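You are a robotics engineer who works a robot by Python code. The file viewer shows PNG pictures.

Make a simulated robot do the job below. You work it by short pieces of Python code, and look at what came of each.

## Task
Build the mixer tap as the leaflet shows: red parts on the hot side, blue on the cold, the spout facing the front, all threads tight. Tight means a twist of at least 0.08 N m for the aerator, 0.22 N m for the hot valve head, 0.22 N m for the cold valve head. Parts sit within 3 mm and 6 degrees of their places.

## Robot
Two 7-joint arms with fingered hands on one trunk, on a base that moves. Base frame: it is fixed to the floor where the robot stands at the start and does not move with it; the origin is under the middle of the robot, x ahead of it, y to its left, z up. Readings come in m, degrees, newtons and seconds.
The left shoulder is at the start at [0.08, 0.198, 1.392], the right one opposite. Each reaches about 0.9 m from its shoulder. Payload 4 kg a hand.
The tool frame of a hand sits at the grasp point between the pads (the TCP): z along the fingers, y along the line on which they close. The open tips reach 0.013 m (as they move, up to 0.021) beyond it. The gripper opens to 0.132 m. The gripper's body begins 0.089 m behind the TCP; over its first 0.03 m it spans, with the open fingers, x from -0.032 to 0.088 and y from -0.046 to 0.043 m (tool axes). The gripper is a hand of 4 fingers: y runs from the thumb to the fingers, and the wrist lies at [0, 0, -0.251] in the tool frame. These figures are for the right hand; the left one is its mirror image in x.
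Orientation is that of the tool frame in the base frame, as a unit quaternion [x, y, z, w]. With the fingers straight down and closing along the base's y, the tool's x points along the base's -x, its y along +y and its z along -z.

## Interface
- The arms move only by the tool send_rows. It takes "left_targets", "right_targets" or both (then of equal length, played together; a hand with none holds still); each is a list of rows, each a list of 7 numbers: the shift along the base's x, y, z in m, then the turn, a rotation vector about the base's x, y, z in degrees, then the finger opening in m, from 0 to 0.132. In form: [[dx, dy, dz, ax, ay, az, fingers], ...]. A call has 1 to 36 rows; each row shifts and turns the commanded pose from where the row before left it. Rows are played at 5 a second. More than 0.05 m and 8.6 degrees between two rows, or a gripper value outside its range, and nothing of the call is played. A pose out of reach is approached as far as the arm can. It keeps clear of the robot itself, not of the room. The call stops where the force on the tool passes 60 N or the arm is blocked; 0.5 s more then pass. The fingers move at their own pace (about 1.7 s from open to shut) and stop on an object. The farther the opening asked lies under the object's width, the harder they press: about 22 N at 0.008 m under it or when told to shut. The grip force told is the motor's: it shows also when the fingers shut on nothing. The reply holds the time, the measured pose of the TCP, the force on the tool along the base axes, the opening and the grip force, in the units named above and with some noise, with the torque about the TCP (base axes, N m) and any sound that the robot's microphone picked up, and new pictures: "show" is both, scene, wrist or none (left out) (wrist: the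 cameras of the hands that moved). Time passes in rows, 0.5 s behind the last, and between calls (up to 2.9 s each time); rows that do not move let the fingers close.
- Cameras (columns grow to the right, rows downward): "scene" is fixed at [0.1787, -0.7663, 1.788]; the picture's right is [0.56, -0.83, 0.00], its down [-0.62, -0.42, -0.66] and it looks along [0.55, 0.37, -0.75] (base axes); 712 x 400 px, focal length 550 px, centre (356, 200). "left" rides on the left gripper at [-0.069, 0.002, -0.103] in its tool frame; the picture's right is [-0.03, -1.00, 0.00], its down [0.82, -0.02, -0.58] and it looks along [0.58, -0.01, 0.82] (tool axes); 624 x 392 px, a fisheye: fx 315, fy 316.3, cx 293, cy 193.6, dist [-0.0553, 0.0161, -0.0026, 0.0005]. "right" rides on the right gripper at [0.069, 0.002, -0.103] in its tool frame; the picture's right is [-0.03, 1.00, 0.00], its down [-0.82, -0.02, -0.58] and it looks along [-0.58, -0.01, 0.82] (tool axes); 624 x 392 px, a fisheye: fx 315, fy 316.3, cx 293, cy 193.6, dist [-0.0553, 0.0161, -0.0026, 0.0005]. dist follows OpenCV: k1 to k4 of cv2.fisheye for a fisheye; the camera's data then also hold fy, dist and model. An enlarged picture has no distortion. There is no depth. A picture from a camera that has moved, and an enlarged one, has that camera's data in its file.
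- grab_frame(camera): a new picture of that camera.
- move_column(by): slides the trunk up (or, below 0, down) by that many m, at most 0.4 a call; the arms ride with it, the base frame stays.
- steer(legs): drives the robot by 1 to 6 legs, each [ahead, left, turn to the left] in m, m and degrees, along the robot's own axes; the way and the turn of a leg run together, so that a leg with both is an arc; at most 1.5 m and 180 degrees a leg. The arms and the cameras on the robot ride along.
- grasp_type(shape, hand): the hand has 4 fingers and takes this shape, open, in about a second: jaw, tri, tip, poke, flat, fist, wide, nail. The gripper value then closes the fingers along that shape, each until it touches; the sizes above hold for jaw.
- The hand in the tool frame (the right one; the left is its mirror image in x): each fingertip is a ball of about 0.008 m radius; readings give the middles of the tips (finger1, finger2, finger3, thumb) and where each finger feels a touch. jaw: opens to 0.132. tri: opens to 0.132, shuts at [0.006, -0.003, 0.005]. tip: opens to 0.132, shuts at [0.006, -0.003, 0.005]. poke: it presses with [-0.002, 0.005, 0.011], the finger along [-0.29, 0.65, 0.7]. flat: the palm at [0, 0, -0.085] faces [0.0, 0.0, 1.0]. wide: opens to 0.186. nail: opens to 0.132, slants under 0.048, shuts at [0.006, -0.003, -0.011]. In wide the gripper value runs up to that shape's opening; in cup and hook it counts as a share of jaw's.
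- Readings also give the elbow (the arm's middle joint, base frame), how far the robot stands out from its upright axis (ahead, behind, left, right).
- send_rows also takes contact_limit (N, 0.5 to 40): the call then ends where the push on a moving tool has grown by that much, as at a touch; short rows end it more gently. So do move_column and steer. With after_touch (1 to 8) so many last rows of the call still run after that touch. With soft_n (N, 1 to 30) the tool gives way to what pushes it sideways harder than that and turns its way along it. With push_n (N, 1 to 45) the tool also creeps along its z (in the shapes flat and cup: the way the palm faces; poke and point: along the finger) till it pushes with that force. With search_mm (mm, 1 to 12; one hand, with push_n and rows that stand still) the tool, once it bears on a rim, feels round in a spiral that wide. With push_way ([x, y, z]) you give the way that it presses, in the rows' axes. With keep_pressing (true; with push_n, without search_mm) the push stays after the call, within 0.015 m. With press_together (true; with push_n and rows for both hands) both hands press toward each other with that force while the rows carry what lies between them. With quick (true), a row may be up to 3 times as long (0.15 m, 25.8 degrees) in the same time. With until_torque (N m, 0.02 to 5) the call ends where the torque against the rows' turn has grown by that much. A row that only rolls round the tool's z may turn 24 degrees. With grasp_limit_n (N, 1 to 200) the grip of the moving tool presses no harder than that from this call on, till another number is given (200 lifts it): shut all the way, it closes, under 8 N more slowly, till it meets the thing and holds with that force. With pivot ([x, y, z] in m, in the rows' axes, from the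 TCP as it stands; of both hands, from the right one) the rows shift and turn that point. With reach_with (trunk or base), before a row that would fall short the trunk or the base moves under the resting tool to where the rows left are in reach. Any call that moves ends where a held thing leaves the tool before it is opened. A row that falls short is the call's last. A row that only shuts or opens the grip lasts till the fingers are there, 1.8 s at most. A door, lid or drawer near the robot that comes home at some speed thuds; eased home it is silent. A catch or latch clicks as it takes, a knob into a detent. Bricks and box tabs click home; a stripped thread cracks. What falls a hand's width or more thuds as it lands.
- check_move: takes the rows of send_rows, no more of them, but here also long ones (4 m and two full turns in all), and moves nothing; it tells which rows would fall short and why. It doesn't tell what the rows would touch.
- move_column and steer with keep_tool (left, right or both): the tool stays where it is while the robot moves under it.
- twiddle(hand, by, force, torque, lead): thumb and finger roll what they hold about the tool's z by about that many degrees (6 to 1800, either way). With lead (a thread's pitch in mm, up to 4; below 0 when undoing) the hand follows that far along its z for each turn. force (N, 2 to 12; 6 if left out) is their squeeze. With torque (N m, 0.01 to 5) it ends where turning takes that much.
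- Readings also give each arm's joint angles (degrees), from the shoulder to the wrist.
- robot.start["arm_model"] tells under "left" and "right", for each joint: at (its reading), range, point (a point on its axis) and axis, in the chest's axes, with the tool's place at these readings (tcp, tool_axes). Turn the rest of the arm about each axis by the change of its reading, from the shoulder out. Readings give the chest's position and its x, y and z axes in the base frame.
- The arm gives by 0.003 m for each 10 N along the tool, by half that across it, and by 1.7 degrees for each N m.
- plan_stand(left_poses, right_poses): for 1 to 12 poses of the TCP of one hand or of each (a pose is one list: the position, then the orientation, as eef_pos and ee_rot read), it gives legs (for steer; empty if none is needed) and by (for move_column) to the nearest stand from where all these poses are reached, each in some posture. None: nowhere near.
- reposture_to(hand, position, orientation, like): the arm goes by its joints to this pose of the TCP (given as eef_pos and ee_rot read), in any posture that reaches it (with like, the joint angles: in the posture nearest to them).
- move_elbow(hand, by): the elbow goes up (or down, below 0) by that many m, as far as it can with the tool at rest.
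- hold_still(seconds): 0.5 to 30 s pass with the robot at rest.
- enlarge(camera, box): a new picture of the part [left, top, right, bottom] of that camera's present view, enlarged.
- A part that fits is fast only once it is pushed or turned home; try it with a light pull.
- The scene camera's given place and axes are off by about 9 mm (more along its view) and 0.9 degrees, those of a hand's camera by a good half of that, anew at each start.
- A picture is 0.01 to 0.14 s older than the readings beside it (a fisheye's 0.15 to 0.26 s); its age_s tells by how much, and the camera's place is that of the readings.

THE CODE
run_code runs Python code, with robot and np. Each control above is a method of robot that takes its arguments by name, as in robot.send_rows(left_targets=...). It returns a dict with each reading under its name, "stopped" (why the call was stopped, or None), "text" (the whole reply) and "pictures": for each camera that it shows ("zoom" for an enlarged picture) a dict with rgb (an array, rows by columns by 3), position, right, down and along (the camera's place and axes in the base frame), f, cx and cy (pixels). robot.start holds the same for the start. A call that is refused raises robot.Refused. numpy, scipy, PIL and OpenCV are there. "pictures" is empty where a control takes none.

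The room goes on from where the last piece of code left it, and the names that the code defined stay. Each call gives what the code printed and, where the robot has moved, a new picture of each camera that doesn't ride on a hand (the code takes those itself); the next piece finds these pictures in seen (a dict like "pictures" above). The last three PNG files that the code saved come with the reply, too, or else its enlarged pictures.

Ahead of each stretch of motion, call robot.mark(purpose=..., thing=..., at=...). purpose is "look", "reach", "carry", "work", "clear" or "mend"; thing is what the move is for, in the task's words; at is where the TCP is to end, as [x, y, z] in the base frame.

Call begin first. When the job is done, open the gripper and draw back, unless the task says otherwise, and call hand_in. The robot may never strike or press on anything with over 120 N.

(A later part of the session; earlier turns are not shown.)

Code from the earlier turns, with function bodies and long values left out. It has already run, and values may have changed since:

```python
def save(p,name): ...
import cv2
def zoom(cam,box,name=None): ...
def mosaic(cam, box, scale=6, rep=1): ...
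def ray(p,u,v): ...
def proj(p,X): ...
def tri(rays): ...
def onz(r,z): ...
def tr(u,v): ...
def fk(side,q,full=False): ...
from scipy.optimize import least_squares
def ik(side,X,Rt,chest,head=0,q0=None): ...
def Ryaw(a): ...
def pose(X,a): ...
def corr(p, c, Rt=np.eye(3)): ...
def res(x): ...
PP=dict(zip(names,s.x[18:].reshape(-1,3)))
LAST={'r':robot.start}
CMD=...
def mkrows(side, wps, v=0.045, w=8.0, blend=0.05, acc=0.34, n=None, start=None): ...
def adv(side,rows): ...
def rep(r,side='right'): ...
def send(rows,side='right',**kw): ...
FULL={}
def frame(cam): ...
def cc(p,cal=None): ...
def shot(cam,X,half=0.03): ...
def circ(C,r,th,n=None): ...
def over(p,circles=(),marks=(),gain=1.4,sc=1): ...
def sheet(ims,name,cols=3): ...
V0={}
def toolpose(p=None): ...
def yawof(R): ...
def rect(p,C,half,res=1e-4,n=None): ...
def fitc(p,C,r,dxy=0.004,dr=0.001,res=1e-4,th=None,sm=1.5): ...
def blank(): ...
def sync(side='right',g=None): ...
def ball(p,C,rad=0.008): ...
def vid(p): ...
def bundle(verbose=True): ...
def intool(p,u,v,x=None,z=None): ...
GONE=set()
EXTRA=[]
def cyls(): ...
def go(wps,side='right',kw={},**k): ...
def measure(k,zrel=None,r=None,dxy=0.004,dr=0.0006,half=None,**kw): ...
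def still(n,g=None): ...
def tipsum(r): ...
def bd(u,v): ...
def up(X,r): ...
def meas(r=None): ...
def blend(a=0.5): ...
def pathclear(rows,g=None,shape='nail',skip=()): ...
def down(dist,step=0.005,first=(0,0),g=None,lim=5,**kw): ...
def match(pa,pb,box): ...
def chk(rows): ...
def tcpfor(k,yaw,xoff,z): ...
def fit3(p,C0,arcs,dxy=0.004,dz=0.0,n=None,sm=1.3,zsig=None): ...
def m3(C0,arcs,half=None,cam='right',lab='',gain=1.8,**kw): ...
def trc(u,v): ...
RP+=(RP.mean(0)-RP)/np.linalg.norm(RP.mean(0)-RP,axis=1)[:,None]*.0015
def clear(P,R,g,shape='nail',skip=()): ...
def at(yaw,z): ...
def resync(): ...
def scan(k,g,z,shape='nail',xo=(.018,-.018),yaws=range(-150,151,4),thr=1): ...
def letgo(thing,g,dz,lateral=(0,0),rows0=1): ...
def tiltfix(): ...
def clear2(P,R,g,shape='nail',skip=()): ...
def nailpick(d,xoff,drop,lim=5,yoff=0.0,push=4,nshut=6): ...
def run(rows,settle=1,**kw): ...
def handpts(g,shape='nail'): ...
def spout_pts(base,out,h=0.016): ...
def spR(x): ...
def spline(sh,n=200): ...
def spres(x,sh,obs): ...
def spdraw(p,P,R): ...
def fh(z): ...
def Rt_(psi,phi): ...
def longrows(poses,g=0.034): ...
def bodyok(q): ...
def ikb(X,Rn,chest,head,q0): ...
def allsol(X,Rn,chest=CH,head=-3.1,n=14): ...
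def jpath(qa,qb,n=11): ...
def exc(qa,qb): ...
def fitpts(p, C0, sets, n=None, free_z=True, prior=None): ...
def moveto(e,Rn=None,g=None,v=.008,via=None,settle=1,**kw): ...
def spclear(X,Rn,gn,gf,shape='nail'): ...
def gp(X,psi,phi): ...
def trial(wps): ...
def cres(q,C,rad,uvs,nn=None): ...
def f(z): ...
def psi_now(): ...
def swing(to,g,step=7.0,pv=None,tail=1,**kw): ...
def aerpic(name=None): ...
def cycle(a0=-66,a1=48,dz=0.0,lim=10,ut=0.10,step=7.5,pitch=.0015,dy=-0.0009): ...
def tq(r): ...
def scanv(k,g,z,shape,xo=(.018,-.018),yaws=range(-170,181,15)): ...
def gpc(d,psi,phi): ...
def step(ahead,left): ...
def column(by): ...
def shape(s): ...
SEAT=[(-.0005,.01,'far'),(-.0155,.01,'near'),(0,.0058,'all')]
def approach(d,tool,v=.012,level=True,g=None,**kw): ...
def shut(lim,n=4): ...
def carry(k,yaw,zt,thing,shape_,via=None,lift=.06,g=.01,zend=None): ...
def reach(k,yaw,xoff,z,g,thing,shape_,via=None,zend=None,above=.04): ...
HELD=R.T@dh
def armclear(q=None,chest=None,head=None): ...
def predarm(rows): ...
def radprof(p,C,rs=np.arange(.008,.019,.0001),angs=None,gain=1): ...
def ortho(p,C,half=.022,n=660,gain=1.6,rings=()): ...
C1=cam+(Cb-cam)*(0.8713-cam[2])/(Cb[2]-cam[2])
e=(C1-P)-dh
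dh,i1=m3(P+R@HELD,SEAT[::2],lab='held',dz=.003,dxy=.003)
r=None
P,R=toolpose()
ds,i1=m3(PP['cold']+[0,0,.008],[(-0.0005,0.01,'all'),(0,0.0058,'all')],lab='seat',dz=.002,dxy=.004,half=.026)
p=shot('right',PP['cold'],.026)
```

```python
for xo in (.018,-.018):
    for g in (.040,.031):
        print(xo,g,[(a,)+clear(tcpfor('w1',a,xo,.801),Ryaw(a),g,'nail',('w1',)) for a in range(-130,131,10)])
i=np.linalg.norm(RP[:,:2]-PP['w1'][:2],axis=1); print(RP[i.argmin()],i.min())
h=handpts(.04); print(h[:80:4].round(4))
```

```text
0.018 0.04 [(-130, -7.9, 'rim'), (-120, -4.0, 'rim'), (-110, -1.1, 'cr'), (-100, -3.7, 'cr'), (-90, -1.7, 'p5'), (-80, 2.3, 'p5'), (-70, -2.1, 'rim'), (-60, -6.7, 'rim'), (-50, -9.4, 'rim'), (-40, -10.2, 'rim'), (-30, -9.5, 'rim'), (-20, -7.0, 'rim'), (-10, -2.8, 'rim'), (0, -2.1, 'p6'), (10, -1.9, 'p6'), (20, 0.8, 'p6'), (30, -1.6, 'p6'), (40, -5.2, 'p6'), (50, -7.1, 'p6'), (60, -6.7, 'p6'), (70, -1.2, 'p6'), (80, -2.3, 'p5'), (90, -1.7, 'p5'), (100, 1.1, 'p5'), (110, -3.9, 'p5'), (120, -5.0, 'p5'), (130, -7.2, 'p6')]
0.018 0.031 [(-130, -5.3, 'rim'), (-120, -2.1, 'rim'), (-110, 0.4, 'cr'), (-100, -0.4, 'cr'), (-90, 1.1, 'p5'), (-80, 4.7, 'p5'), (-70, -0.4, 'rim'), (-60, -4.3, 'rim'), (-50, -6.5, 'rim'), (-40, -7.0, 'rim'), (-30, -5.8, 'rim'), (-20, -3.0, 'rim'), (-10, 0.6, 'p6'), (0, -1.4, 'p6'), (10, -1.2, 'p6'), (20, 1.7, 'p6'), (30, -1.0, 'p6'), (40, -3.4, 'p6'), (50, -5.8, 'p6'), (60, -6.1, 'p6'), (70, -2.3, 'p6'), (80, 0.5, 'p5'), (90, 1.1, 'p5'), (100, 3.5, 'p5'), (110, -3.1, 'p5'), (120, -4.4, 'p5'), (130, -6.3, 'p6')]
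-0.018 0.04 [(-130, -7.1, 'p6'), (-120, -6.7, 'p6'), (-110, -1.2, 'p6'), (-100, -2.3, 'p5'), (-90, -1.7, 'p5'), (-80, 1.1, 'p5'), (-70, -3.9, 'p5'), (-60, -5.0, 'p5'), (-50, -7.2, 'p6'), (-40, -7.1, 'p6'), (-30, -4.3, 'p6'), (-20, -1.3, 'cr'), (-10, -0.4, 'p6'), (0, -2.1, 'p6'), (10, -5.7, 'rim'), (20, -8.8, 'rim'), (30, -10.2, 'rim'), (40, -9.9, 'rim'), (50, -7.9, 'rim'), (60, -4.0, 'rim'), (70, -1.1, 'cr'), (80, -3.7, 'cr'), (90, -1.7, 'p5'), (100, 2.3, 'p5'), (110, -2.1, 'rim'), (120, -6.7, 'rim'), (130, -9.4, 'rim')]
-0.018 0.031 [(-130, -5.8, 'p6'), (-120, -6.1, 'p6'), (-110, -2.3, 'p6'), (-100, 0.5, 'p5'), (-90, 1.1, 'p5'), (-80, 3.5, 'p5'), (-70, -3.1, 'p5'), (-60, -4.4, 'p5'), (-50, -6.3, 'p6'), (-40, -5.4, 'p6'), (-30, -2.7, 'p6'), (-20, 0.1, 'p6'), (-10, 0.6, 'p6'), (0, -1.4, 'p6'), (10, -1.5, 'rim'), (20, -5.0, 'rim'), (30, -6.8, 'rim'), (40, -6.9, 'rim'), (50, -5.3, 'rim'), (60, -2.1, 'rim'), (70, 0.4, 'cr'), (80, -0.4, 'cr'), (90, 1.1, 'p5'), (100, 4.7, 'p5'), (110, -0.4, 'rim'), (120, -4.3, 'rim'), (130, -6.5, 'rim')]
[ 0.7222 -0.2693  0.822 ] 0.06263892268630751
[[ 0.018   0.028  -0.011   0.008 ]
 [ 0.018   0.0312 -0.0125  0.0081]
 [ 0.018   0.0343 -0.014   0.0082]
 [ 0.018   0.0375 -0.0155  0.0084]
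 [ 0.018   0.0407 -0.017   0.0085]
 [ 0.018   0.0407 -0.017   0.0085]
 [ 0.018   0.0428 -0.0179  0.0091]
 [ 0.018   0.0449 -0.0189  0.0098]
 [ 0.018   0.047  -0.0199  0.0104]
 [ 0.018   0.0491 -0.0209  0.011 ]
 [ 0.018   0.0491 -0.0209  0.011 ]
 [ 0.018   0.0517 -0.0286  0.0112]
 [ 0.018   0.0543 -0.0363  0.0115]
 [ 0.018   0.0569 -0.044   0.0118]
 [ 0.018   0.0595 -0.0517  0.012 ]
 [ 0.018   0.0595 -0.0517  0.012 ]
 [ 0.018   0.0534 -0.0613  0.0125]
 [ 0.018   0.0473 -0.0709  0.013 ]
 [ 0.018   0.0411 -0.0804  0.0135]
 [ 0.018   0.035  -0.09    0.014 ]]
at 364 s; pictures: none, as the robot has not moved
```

```python
c=CMD['right']['p'].copy(); A=tcpfor('w1',-79,.018,.85)
robot.mark(purpose='reach',thing='fibre washer (cold side)',at=[float(A[0]),float(A[1]),0.801])
rows=mkrows('right',[((0.825,-0.79,1.02),Ryaw(-15),.028),((0.835,-0.66,1.035),Ryaw(-15)),((0.80,-0.50,0.98),Ryaw(-30)),(A+[0,-.03,.04],Ryaw(-79),.09),(A,)],blend=.05)
pc=pathclear(rows,None,'tip',skip=('cold','coldseat')); print(len(rows),min(pc[1:]),predarm(rows))
if min(pc[1:])[0]>8:
    r=run(rows,settle=0); r=shape('nail'); frame('right'); blend()
    WASH=[(0,.016,'all'),(0,.011,'all')]
    d,i1=m3(PP['w1']-[0,0,.001],WASH,lab='w1',dz=.004,dxy=.006)
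    sheet([i1,over(FULL['right'],gain=1.6)],'a.png',2)
```

```text
18 (16.6, 'spoutarch') ([65, 89, 124, 141, 153, 166, 176, 188, 204, 223, 245, 271, 299, 326, 351, 367, 373, 375], array([ -27.,  -25.,   85.,   38.,   42., -121.,   54.]))
t 368.8 stop None pos [0.7309, -0.2246, 0.8514] cmd [ 0.73   -0.2245  0.85  ] dR [-0.41  0.04  0.12] F [0.5, -0.4, 1.2] T [0.02, 0.01, -0.02] w 0.0878 gf 0.1
  > right joints allow a turn about the tool's z of: [120.0, -260.0]
w1 rel [ -5.13  19.11 -43.9 ] tool [20.01 -1.17 43.79] score 0.67 abs [ 0.726  -0.2047  0.8064]
at 370 s; pictures: scene, a.png
```

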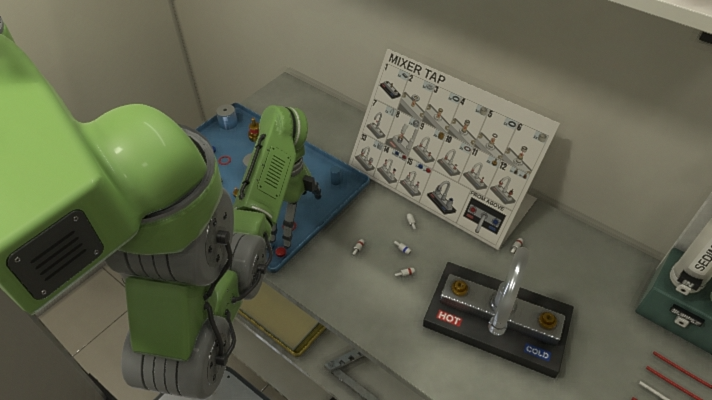

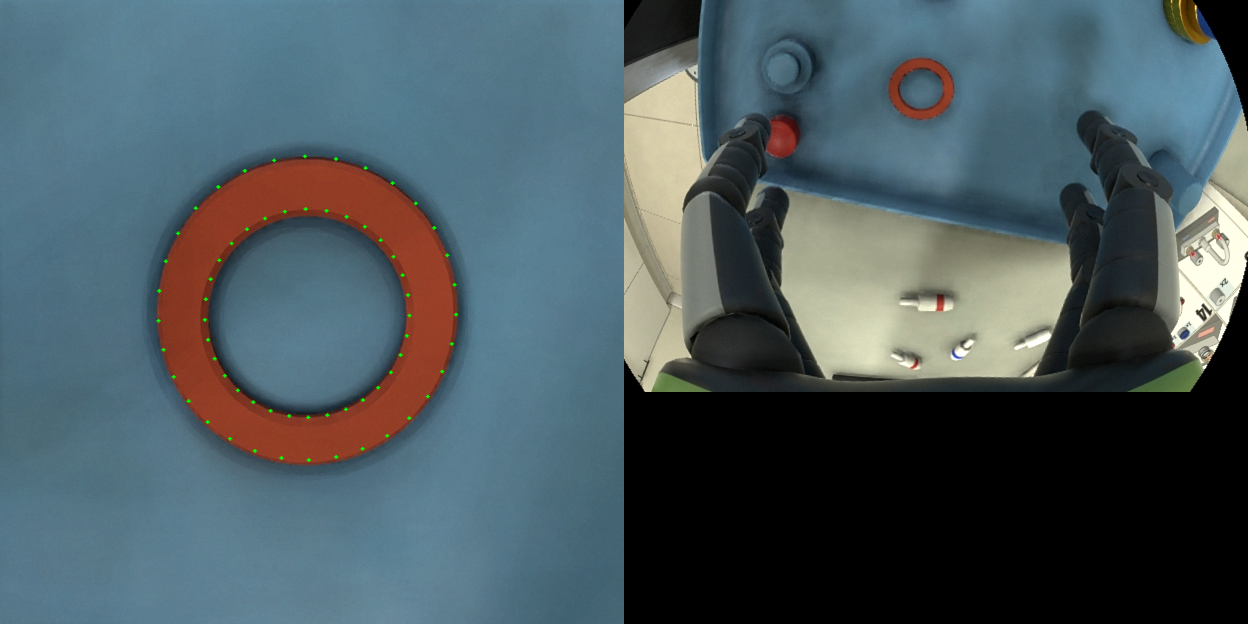

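```python
R=CMD['right']['R']; e=d-R@[.0183,0,.013]; t=tiltfix()*.7
fr=np.array([.03,.05,.07,.12,.23,.28,.22,0]); fx=np.array([.2,.2,.2,.2,.2,0,0,0])
rows=[[float(e[0]*a),float(e[1]*a),float(e[2]*b),float(t[0]*a),float(t[1]*a),0,.041] for a,b in zip(fx,fr)]
r=send(rows); CMD['right']['R']=R; frame('right'); tipsum(r)
P,R=toolpose(); d,i1=m3(P+R@[.0183,0,.013],WASH,lab='w1',dz=.003,dxy=.003)
sheet([i1,over(FULL['right'],gain=1.6)],'a.png',2)
```

```text
t 371.8 stop None pos [0.7296, -0.2238, 0.8191] cmd [ 0.7292 -0.2232  0.8197] dR [-0.36  0.05  0.03] F [-0.2, 0.1, -0.2] T [-0.02, -0.02, -0.01] w 0.0446 gf 3.5
  > right joints allow a turn about the tool's z of: [120.0, -240.0]
tips [[0.0183, 0.028, -0.0108], [-0.0171, 0.0282, -0.0106], [-0.0185, -0.0281, -0.0117], [0.019, -0.0311, -0.0099]] []
w1 rel [ -4.04  18.44 -11.5 ] tool [18.91 -0.46 11.44] score 0.67 abs [ 0.7246 -0.2051  0.8082]
at 372 s; pictures: scene, a.png
```

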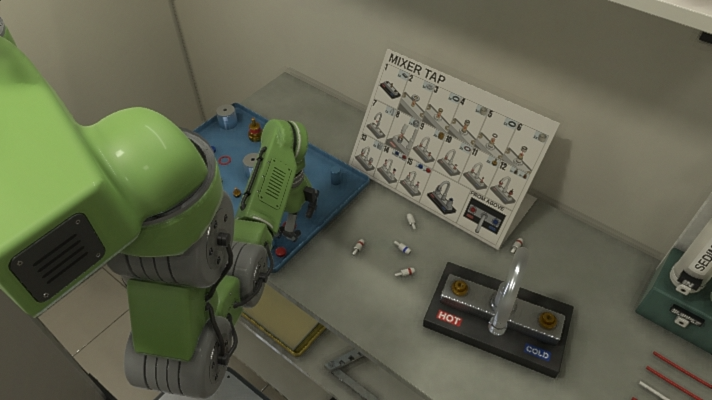

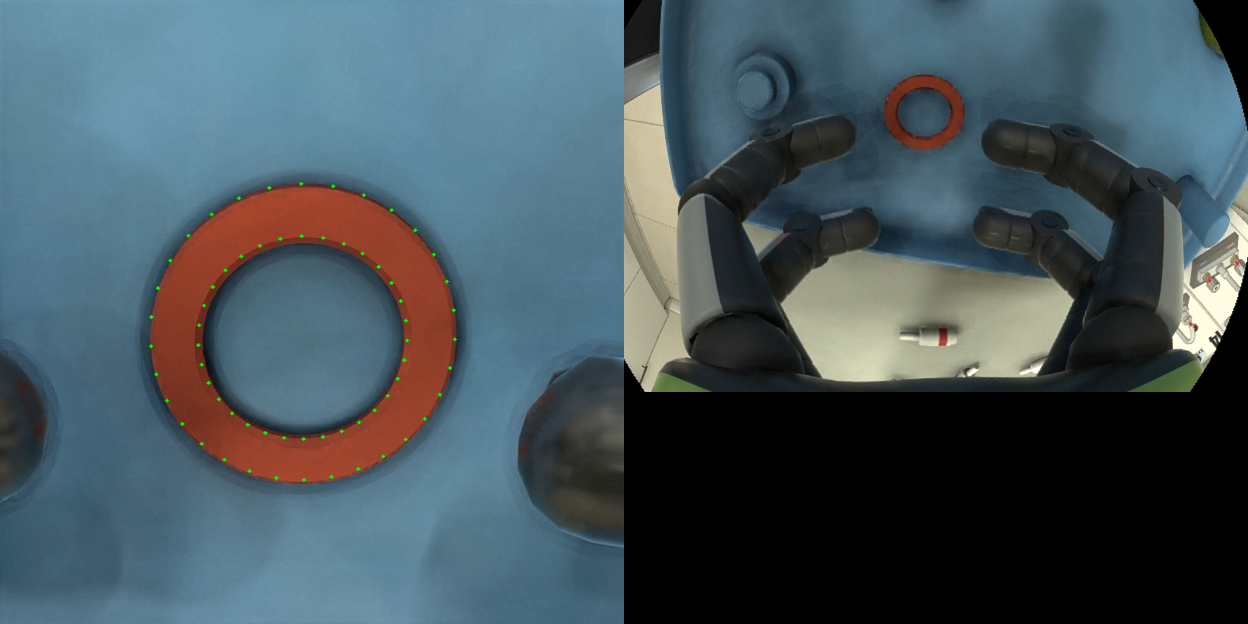

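```python
r=nailpick(d,.0183,.0145,lim=5)
P,R=toolpose(); dh,i1=m3(P+R@[.0183,0,-.005],WASH,lab='w1',dz=.003,dxy=.003)
sheet([i1,over(FULL['right'],gain=1.6)],'a.png',2)
```

```text
t 373.9 stop None pos [0.7298, -0.2225, 0.8009] cmd [ 0.7286 -0.2227  0.8052] dR [-0.06 -0.25  0.2 ] F [-0.5, -0.7, 3.9] T [-0.01, -0.02, -0.01] w 0.0407 gf 0.2
  > right joints allow a turn about the tool's z of: [120.0, -230.0]
tips [[0.0183, 0.028, -0.0108], [-0.0171, 0.0282, -0.0106], [-0.0185, -0.0281, -0.0117], [0.0195, -0.0297, -0.0113]] [('right_touch', [[0.0201, 0.0234, -0.0027], [-0.0162, 0.0243, -0.0015], [-0.017, -0.0243, -0.0031], None])]
t 375.6 stop None pos [0.7297, -0.2237, 0.8019] cmd [ 0.7286 -0.2227  0.8052] dR [-0.15 -0.18  0.12] F [0.2, 0.4, 3.8] T [-0.05, 0.02, 0.0] w 0.0162 gf 1.9
  > right joints allow a turn about the tool's z of: [120.0, -230.0]
tips [[0.0186, 0.0206, -0.0112], [-0.0179, 0.0075, -0.0117], [-0.0182, -0.0085, -0.0116], [0.0193, -0.0228, -0.0111]] [('right_touch', [None, [-0.0183, 0.0072, -0.0043], [-0.0173, -0.0073, -0.0036], None])]
w1 rel [-5.16 17.19  7.43] tool [17.83 -1.72 -7.51] score 0.64 abs [ 0.7256 -0.2055  0.8098]
at 376 s; pictures: scene, a.png
```

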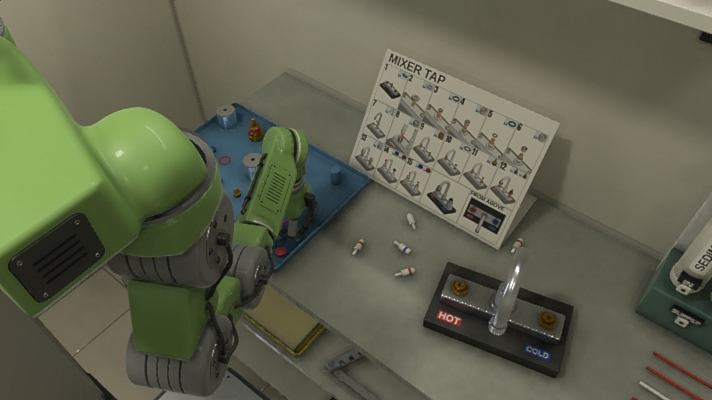

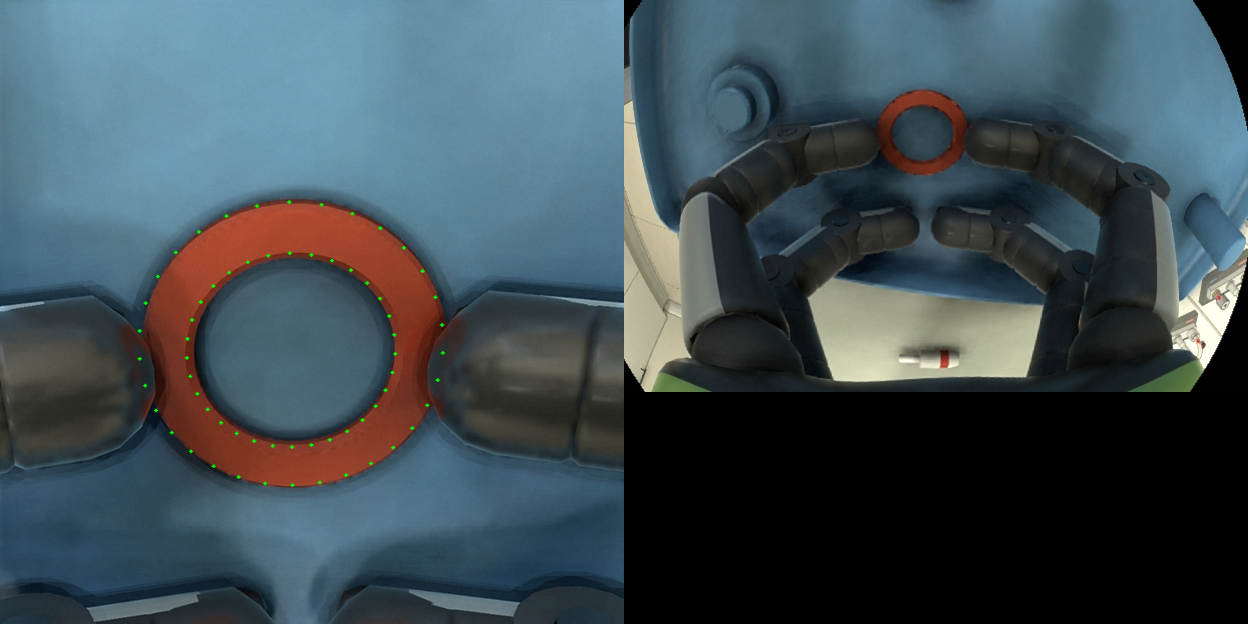

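```python
r=send(still(3,0.0),push_n=3,grasp_limit_n=5); tipsum(r)
if r['right_grip_force']<3.5: r=send(still(2,0.0),push_n=3); tipsum(r)
frame('right'); CMD['right']['p'][2]=meas()[2]
if r['right_grip_force']>3.5:
    A=tcpfor('cold',-40,.018,.868); robot.mark(purpose='carry',thing='fibre washer (cold side)',at=[float(x) for x in A])
    r=send([[0,0,.004,0,0,0,0],[0,0,.008,0,0,0,0],[0,0,.008,0,0,0,0],[0,0,.008,0,0,0,0]]); tipsum(r); frame('right')
P,R=toolpose(); dh,i1=m3(P+R@[.0183,-.001,-.007],WASH,lab='w1',dz=.003,dxy=.003)
sheet([i1,over(FULL['right'],gain=1.6)],'a.png',2)
```

```text
t 376.4 stop None pos [0.7285, -0.2241, 0.8004] cmd [ 0.7286 -0.2227  0.8022] dR [-0.07 -0.09  0.2 ] F [-0.4, -0.8, 3.5] T [0.08, 0.04, -0.01] w 0.0116 gf 5.2
  > right joints allow a turn about the tool's z of: [120.0, -230.0]
tips [[0.0184, 0.0202, -0.0098], [-0.018, 0.0057, -0.012], [-0.0175, -0.0056, -0.0119], [0.0188, -0.0193, -0.0105]] [('right_touch', [[0.0202, 0.015, -0.0029], None, None, [0.0162, -0.0149, -0.0036]])]
t 377.6 stop None pos [0.7293, -0.2239, 0.8297] cmd [ 0.7286 -0.2227  0.8292] dR [-0.23 -0.1   0.12] F [0.6, 0.0, -0.3] T [-0.02, 0.01, -0.01] w 0.0113 gf 5.6
  > right joints allow a turn about the tool's z of: [120.0, -240.0]
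tips [[0.0184, 0.0202, -0.0098], [-0.018, 0.0057, -0.012], [-0.0175, -0.0056, -0.0119], [0.0188, -0.0193, -0.0105]] [('right_touch', [[0.021, 0.0152, -0.0032], None, None, [0.0166, -0.0147, -0.0046]])]
w1 rel [-3.63 17.25  3.78] tool [17.61 -0.21 -3.86] score 0.63 abs [ 0.7253 -0.2052  0.8325]
at 378 s; pictures: scene, a.png
```

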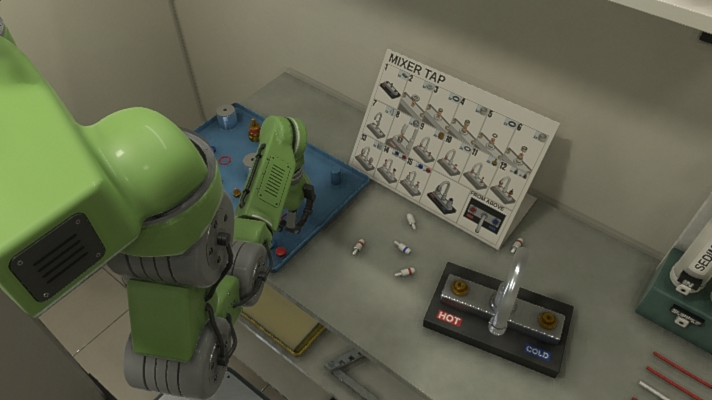

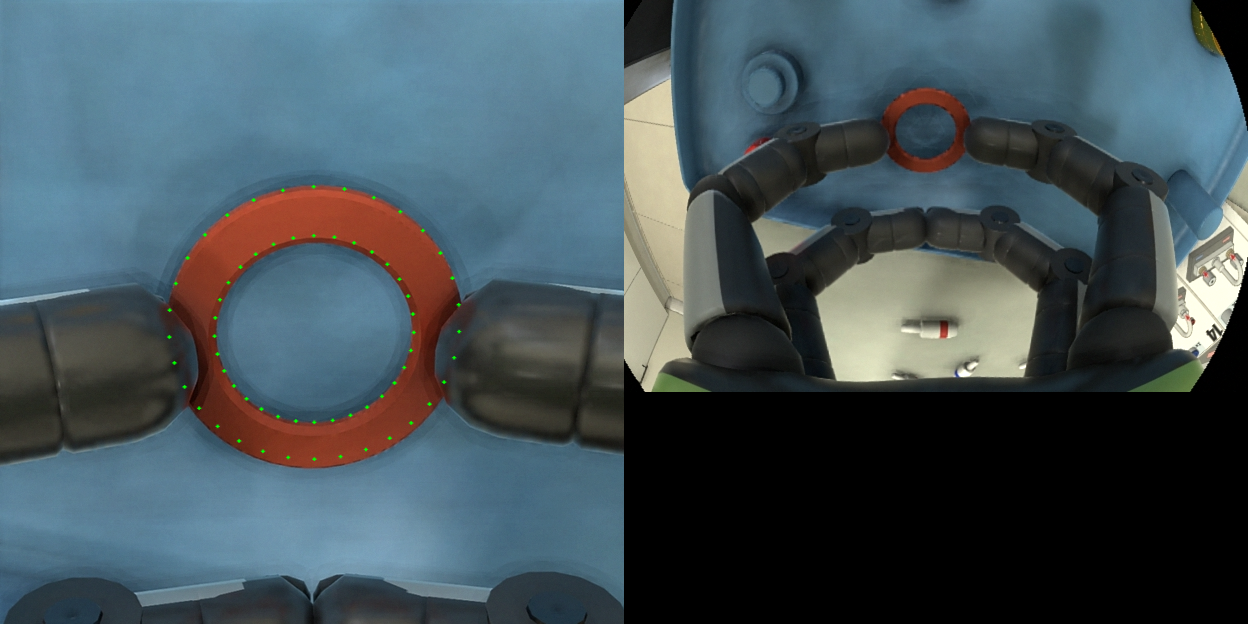

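```python
GONE.add('w1'); HELD=np.array([.0178,-.0003,-.005])
def tocold(yaw,z,pre,g=0.03,shape_='nail',zv=1.035,hold=None,dry=False):
    A=np.r_[PP['cold'][:2],z]-Ryaw(yaw)@HELD*[1,1,0]
    w=pre+[((0.835,-0.66,zv),Ryaw(yaw)),((A[0]+.02,-0.79,zv-.015),),(A+[0.003,-.003,.03],),(A,)]
    rows=mkrows('right',w,blend=.05); pc=pathclear(rows,g,shape_,skip=('cold','coldseat')); pa=predarm(rows); print(len(rows),min(pc[1:]),pc[-1],min(pa[0]),pa[1])
    return rows,min(pc[1:])[0],min(pa[0])
c=CMD['right']['p'].copy()
for yaw in(-40,-30,-20):
    rows,a,b=tocold(yaw,.890,[(c+[0,0,.05],CMD['right']['R'].copy()),((0.80,-0.48,0.98),)])
    print(predarm(rows+[[0,0,-.011,0,0,0,0]]*2)[0][-3:])
```

```text
19 (6.4, 'spoutarch') (25.9, 'spoutarch') 23 [  40.   46.   17.   35.   42. -121.  -51.]
[23, 15, 8]
19 (12.9, 'spoutarch') (27.5, 'pin') 22 [  39.   46.   15.   37.   42. -122.  -61.]
[22, 14, 7]
19 (17.0, 'spoutarch') (19.2, 'pin') 21 [  39.   46.   14.   38.   42. -123.  -70.]
[21, 13, 6]
at 378 s; pictures: none, as the robot has not moved
```

```python
rows,a,b=tocold(-25,.892,[(c+[0,0,.05],CMD['right']['R'].copy()),((0.80,-0.48,0.98),)])
r=run(rows); tipsum(r); print('arm',armclear(),r['right_joint angles'],r['chest position'],r['right_elbow'] if 'right_elbow' in r else '')
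P,R=toolpose(); dh,i1=m3(P+R@HELD,WASH,lab='held',dz=.002,dxy=.003)
SEATTOP=[(-0.0005,0.01,'all'),(0,0.0058,'all')]
dq,i2=m3(PP['cold']+[0,0,.008],SEATTOP,lab='seat',dz=.003,dxy=.004,half=.026)
print((dq-dh)*1000)
sheet([i1,i2],'a.png',2)
```

```text
19 (15.9, 'spoutarch') (23.6, 'pin') 23 [  39.   46.   15.   38.   42. -123.  -65.]
t 382.6 stop None pos [0.802, -0.7866, 0.8923] cmd [ 0.8018 -0.7853  0.892 ] dR [-0.27 -0.17  0.04] F [0.4, -0.1, -1.0] T [-0.03, -0.03, 0.01] w 0.0108 gf 5.3
  > right joints allow a turn about the tool's z of: [240.0, -110.0]
tips [[0.0184, 0.0202, -0.0098], [-0.018, 0.0057, -0.012], [-0.0175, -0.0056, -0.0119], [0.0188, -0.0193, -0.0105]] [('right_touch', [[0.0192, 0.0153, -0.0029], None, None, [0.0181, -0.0149, -0.0037]])]
arm 30 [39.7, 42.3, 24.7, 29.5, 40.1, -118.4, -67.7] [0.2989, -0.1859, 1.3018] [0.5746, -0.5801, 1.1446]
held rel [-15.63   6.8    3.02] tool [17.02 -0.44 -3.12] score 0.66 abs [ 0.7879 -0.7798  0.895 ]
seat rel [-16.44   8.63 -13.22] tool [18.62  0.87 13.12] score 0.71 abs [ 0.7871 -0.778   0.8788]
[ -0.811    1.8323 -16.2402]
at 383 s; pictures: scene, a.png
```

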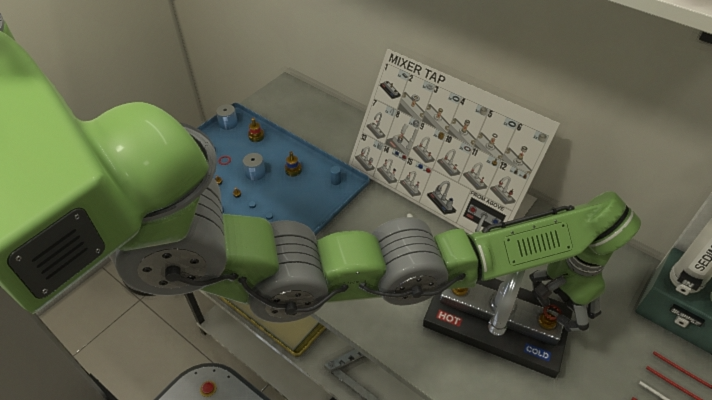

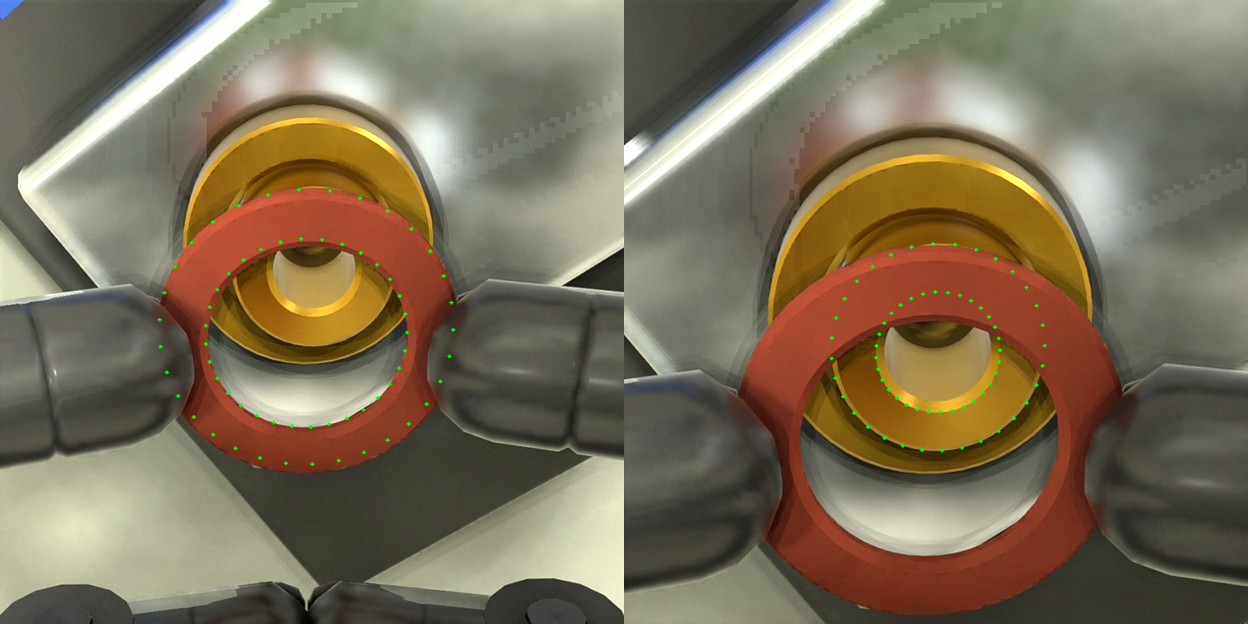

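```python
def redmask(p):
    g=p['rgb'].astype(float); return ((g[...,0]>1.7*g[...,1])&(g[...,2]>.62*g[...,1])&(g[...,0]>25)).astype('uint8')
def fitwash(p,C0,ro=.016,ri=.0106,th=.003,ch=.0006,free=False):
    q=cc(p); m=cv2.morphologyEx(redmask(p),cv2.MORPH_OPEN,np.ones((3,3))); m=cv2.morphologyEx(m,cv2.MORPH_CLOSE,np.ones((5,5)))
    cs,_=cv2.findContours(m,cv2.RETR_LIST,cv2.CHAIN_APPROX_NONE); cs=sorted(cs,key=len)[::-1][:2]; cs=sorted(cs,key=cv2.contourArea)[::-1]
    O=cs[0][::6,0]+.5; I=cs[1][::6,0]+.5; c=I.mean(0); ang=np.abs(np.arctan2(O[:,1]-c[1],np.abs(O[:,0]-c[0])))
    O=O[ang>np.radians(42)]; O=O+.5*(O-c)/np.linalg.norm(O-c,axis=1)[:,None]; I=I-.5*(I-c)/np.linalg.norm(I-c,axis=1)[:,None]
    cam=np.array(q['position']); 
    def rays(U): 
        D=(U[:,:1]-q['cx'])/q['f']*np.array(q['right'])+(U[:,1:]-q['cy'])/q['f']*np.array(q['down'])+np.array(q['along']); return D
    DO,DI=rays(O),rays(I)
    def f(z):
        C=C0+z[:3]; n=np.array([z[3],z[4],1]); n/=np.linalg.norm(n); ri_=ri+z[5]
        def rad(D,dz): 
            X=cam+D*(((C+n*dz-cam)@n)/(D@n))[:,None]; return np.linalg.norm(X-C-n*dz,axis=1)
        a=np.min([rad(DO,s*(th/2-ch))-ro for s in(1,-1)]+[rad(DO,s*th/2)-ro+ch for s in(1,-1)],0)
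        b=np.max([rad(DI,s*(th/2-ch))-ri_ for s in(1,-1)]+[rad(DI,s*th/2)-ri_-ch for s in(1,-1)],0)
        return np.r_[a,b]*1e3
    s=least_squares(f,np.zeros(6),x_scale=[1e-3]*3+[.1,.1,1e-3],loss='soft_l1',f_scale=.1)
    P,R=toolpose(); C=C0+s.x[:3]; print('tool',(R.T@(C-P)*1e3).round(2),'tilt tool',np.degrees(R.T@[s.x[3],s.x[4],0]).round(1),'ri',round((ri+s.x[5])*1e3,2),'rms',np.sqrt(np.mean(s.fun**2)).round(3))
    im=over(p,gain=1.6)
    for u,v in np.r_[O,I]: cv2.circle(im,(int(u),int(v)),1,(0,255,0),-1)
    return C-P,im
p=shot('right',P+dh,.024)
for th in(.002,.003,.004): dw,im=fitwash(p,P+dh,th=th)
sheet([im,over(p,gain=1.8)],'a.png',2)
```

```text
tool [  48.82   -7.6  -113.93] tilt tool [34.8 -6.3 -0.2] ri 16.05 rms 0.001
tool [  48.57   -7.56 -113.5 ] tilt tool [34.8 -6.3 -0.2] ri 16.1 rms 0.002
tool [ 46.78 -14.05 -78.59] tilt tool [-72.6  12.3   0.4] ri 27.23 rms 0.974
at 383 s; pictures: a.png
```

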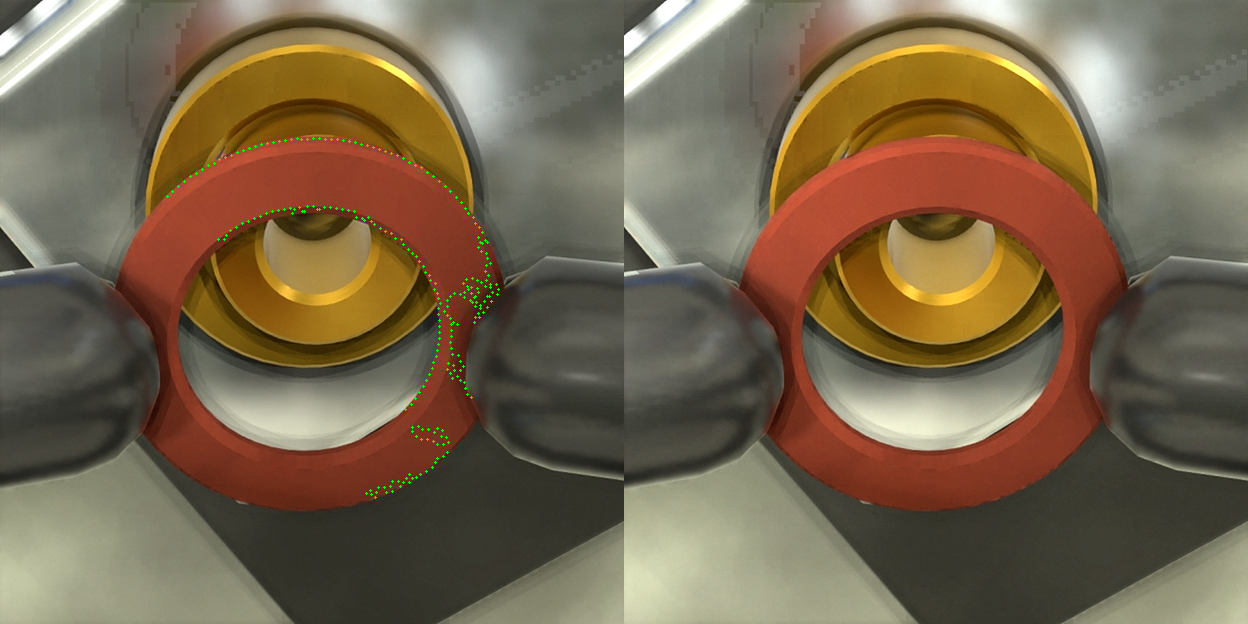

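```python
def redmask(p):
    g=cv2.GaussianBlur(p['rgb'].astype('f4'),(0,0),1); return ((g[...,0]>1.7*g[...,1])&(g[...,2]>.35*g[...,1])&(g[...,0]>20)).astype('uint8')
for th in(.002,.004,.003): dw,im=fitwash(p,P+dh,th=th)
sheet([im,redmask(p)[...,None].repeat(3,2)*255],'a.png',2)
```

```text
tool [18.26 -0.4  -7.1 ] tilt tool [-1.2  1.3  0. ] ri 10.52 rms 0.038
tool [17.1  -0.31 -4.25] tilt tool [-0.8  1.6  0. ] ri 11.07 rms 0.175
tool [17.65 -0.36 -5.61] tilt tool [-0.9  1.4  0. ] ri 10.81 rms 0.095
at 383 s; pictures: a.png
```

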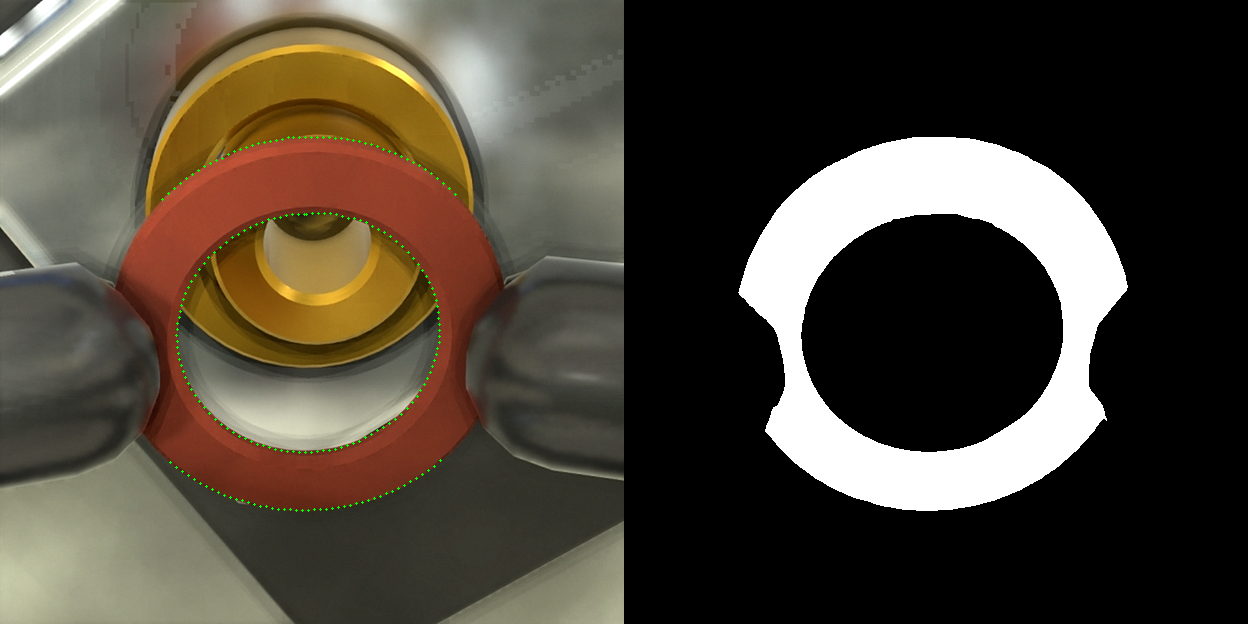

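```python
dw,_=fitwash(p,P+dh,th=.002); HELD=R.T@dw
e=dq-dw; print(e)
r=moveto([e[0],e[1],e[2]+.0045],via=[e[0],e[1],-.004],v=.006)
P,R=toolpose(); p=shot('right',P+R@HELD,.024); dw,i1=fitwash(p,P+R@HELD,th=.002)
dq,i2=m3(P+R@(HELD+[0,0,.0045]),[(-0.0005,0.01,'far'),(0,0.0058,'all')],lab='seat',dz=.002,dxy=.003,half=.022)
print((dq-dw)*1e3,armclear()); sheet([i1,i2],'a.png',2)
```

```text
tool [18.26 -0.4  -7.1 ] tilt tool [-1.2  1.3  0. ] ri 10.52 rms 0.038
[ 0.0003  0.0013 -0.0202]
t 383.9 stop None pos [0.8019, -0.7831, 0.8759] cmd [ 0.8026 -0.7847  0.8764] dR [-0.16 -0.2   0.04] F [-0.3, 0.0, 0.0] T [0.02, 0.02, -0.01] w 0.0108 gf 5.1
  > right joints allow a turn about the tool's z of: [240.0, -100.0]
tool [18.13 -0.42 -6.6 ] tilt tool [-1.1  1.7 -0. ] ri 10.52 rms 0.038
seat rel [-15.9    6.92   2.7 ] tool [17.33 -0.44 -2.73] score 1.01 abs [ 0.7852 -0.7769  0.8783]
[ 0.7197 -0.367  -3.8715] 18
at 384 s; pictures: scene, a.png
```

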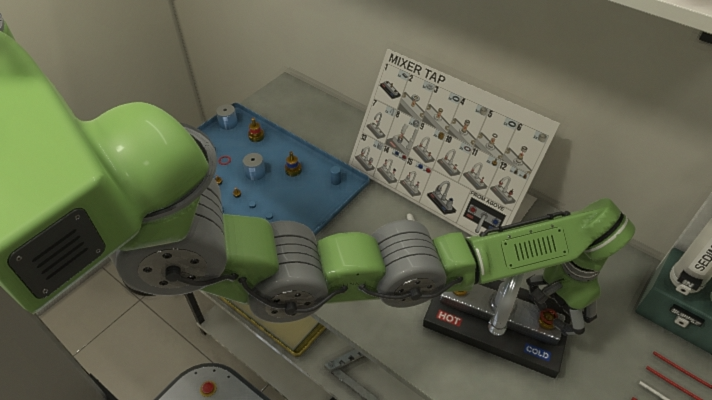

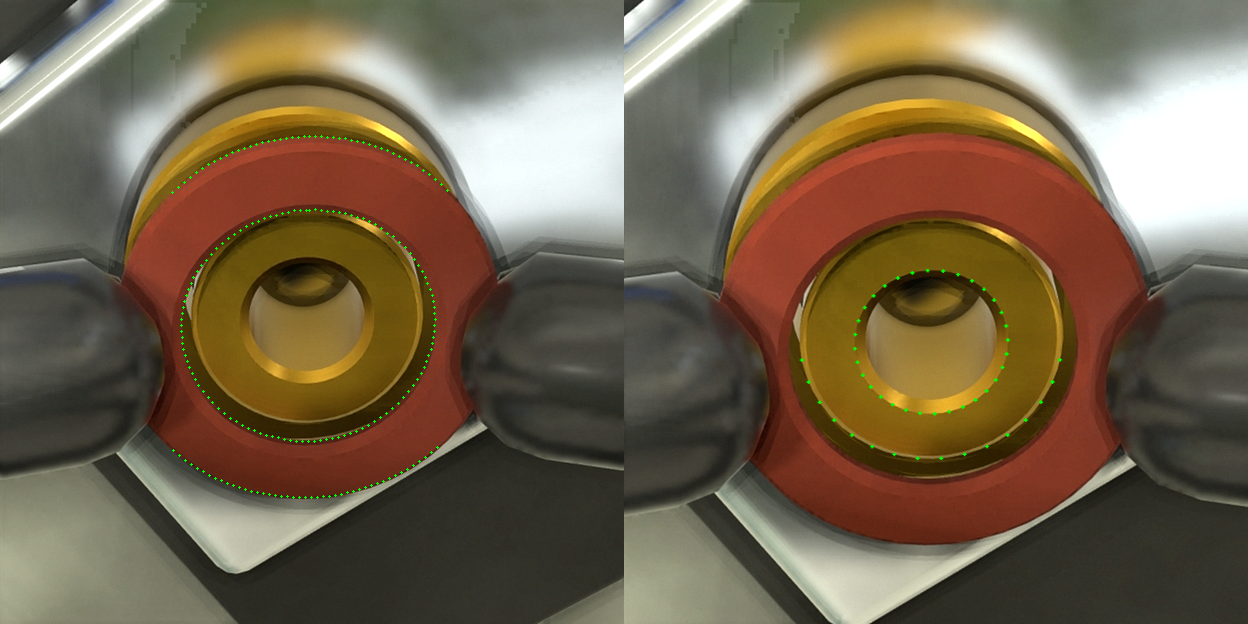

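```python
e=(dq-dw)*1.2
r=down(0.0115,step=.003,first=e[:2],lim=3,soft_n=1.5); tipsum(r); print(armclear())
P,R=toolpose(); p=shot('right',P+R@HELD,.024); dw,i1=fitwash(p,P+R@HELD,th=.002)
dq,i2=m3(P+R@(HELD+[0,0,-.006]),[(-0.0005,0.01,'all'),(0,0.0058,'all')],lab='seat',dz=.004,dxy=.003,half=.022)
sheet([i1,i2],'a.png',2)
```

```text
t 385.3 stop stopped in row 5 (right hand): the force on the tool changed by as much as was asked; the commanded pose now lies on the row's line, as far along as the tool got pos [0.8037, -0.7854, 0.871] cmd [ 0.8034 -0.7851  0.8649] dR [-0.27 -0.17  0.04] F [-1.0, 0.7, 0.7] T [-0.02, -0.04, 0.0] w 0.0108 gf 5.1
  > right joints allow a turn about the tool's z of: [240.0, -100.0]
  > the right forearm leant on something, up to 6 N
  > stopped in row 5 (right hand): the force on the tool changed by as much as was asked; the commanded pose now lies on the row's line, as far along as the tool got
tips [[0.0184, 0.0202, -0.0098], [-0.018, 0.0057, -0.012], [-0.0175, -0.0056, -0.0119], [0.0191, -0.0197, -0.0113]] [('right_touch', [[0.0199, 0.0149, -0.0025], None, None, [0.0188, -0.0143, -0.0054]])]
15
tool [18.14 -0.35 -6.86] tilt tool [-1.3  2.4  0. ] ri 10.61 rms 0.073
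seat rel [-16.75   6.83   6.98] tool [18.04 -0.88 -7.06] score 0.89 abs [ 0.7874 -0.7777  0.878 ]
at 385 s; pictures: scene, a.png
```

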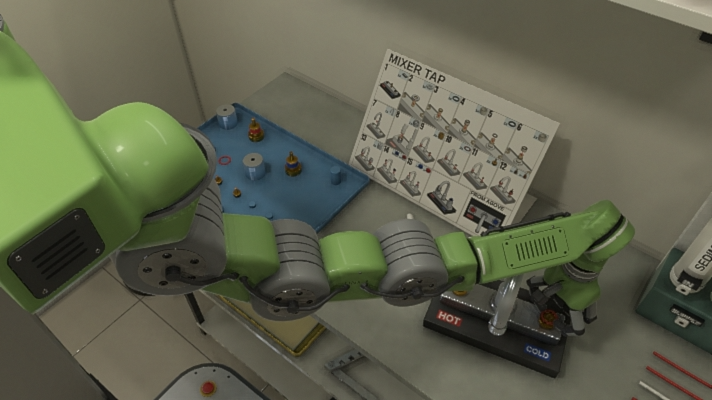

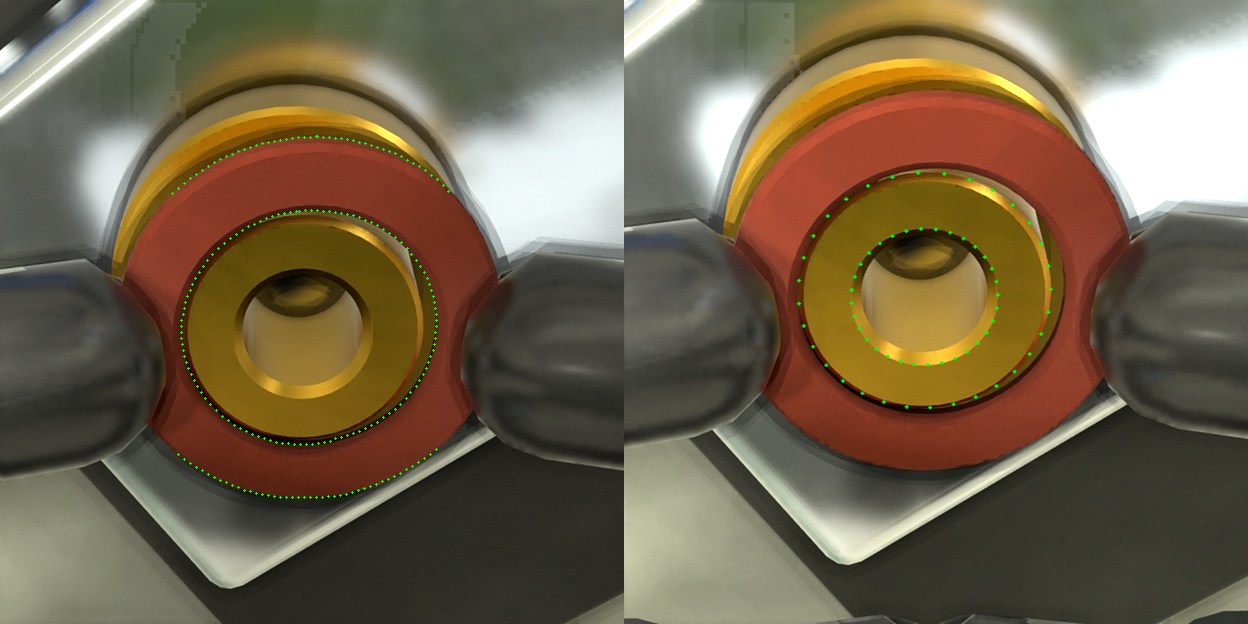

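```python
print(LAST['r']['right_joint angles'],LAST['r']['right_elbow'])
robot.mark(purpose='mend',thing='fibre washer (cold side)',at=[float(x) for x in meas()])
r=robot.move_elbow(hand='right',by=0.06); LAST['r']=r; print(r['text'][:900]); print(armclear()); frame('right')
P,R=toolpose(); p=shot('right',P+R@HELD,.024); dw,i1=fitwash(p,P+R@HELD,th=.002)
dq,i2=m3(P+R@(HELD+[0,0,0]),[(-0.0005,0.01,'all'),(0,0.0058,'all')],lab='seat',dz=.003,dxy=.003,half=.022)
sheet([i1,i2],'a.png',2)
```

```text
[39.5, 43.4, 21.2, 28.9, 37.7, -114.1, -69.8] [0.5706, -0.5781, 1.1416]
time_s: 386.2
left_eef_pos: [0.5199, 0.304, 0.9]
left_ee_rot: [-0.594, 0.805, 0.0, -0.001]
left_force: [-0.1, 0.6, -0.5]
left_torque: [0.0, 0.0, -0.07]
left_gripper_width: 0.1319
left_grip_force: 0.1
left_shape: jaw
left_fingertips: [[-0.0174, 0.0743, 0.0055], [0.0182, 0.0741, 0.0051], [0.0181, -0.074, 0.0058], [-0.0184, -0.0747, 0.0047]]
left_joint angles: [69.0, -36.3, 74.2, 76.8, 115.4, 153.4, -147.8]
left_elbow: [0.4019, 0.0382, 1.057]
right_eef_pos: [0.8037, -0.7854, 0.8711]
right_ee_rot: [0.216, 0.976, -0.002, 0.002]
right_force: [-1.1, -0.1, 0.1]
right_torque: [0.0, -0.01, 0.05]
right_gripper_width: 0.0108
right_grip_force: 5.0
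right_shape: nail
right_fingertips: [[0.0184, 0.0202, -0.0098], [-0.018, 0.0057, -0.012], [-0.0175, -0.0056, -0.0119], [0.0191, -0.0197, -0.0113]]
right_touch: [[0.0199, 0.0148, -0.0035], -, -, [0.0178, -0.0151, -0.0053]]
right_joint angles: [39.5, 43.3, 21
15
tool [18.13 -0.35 -6.74] tilt tool [-1.2  2.4  0. ] ri 10.59 rms 0.064
seat rel [-16.55   6.94   6.07] tool [17.9  -0.7  -6.16] score 0.84 abs [ 0.7877 -0.7776  0.8771]
at 386 s; pictures: scene, a.png
```

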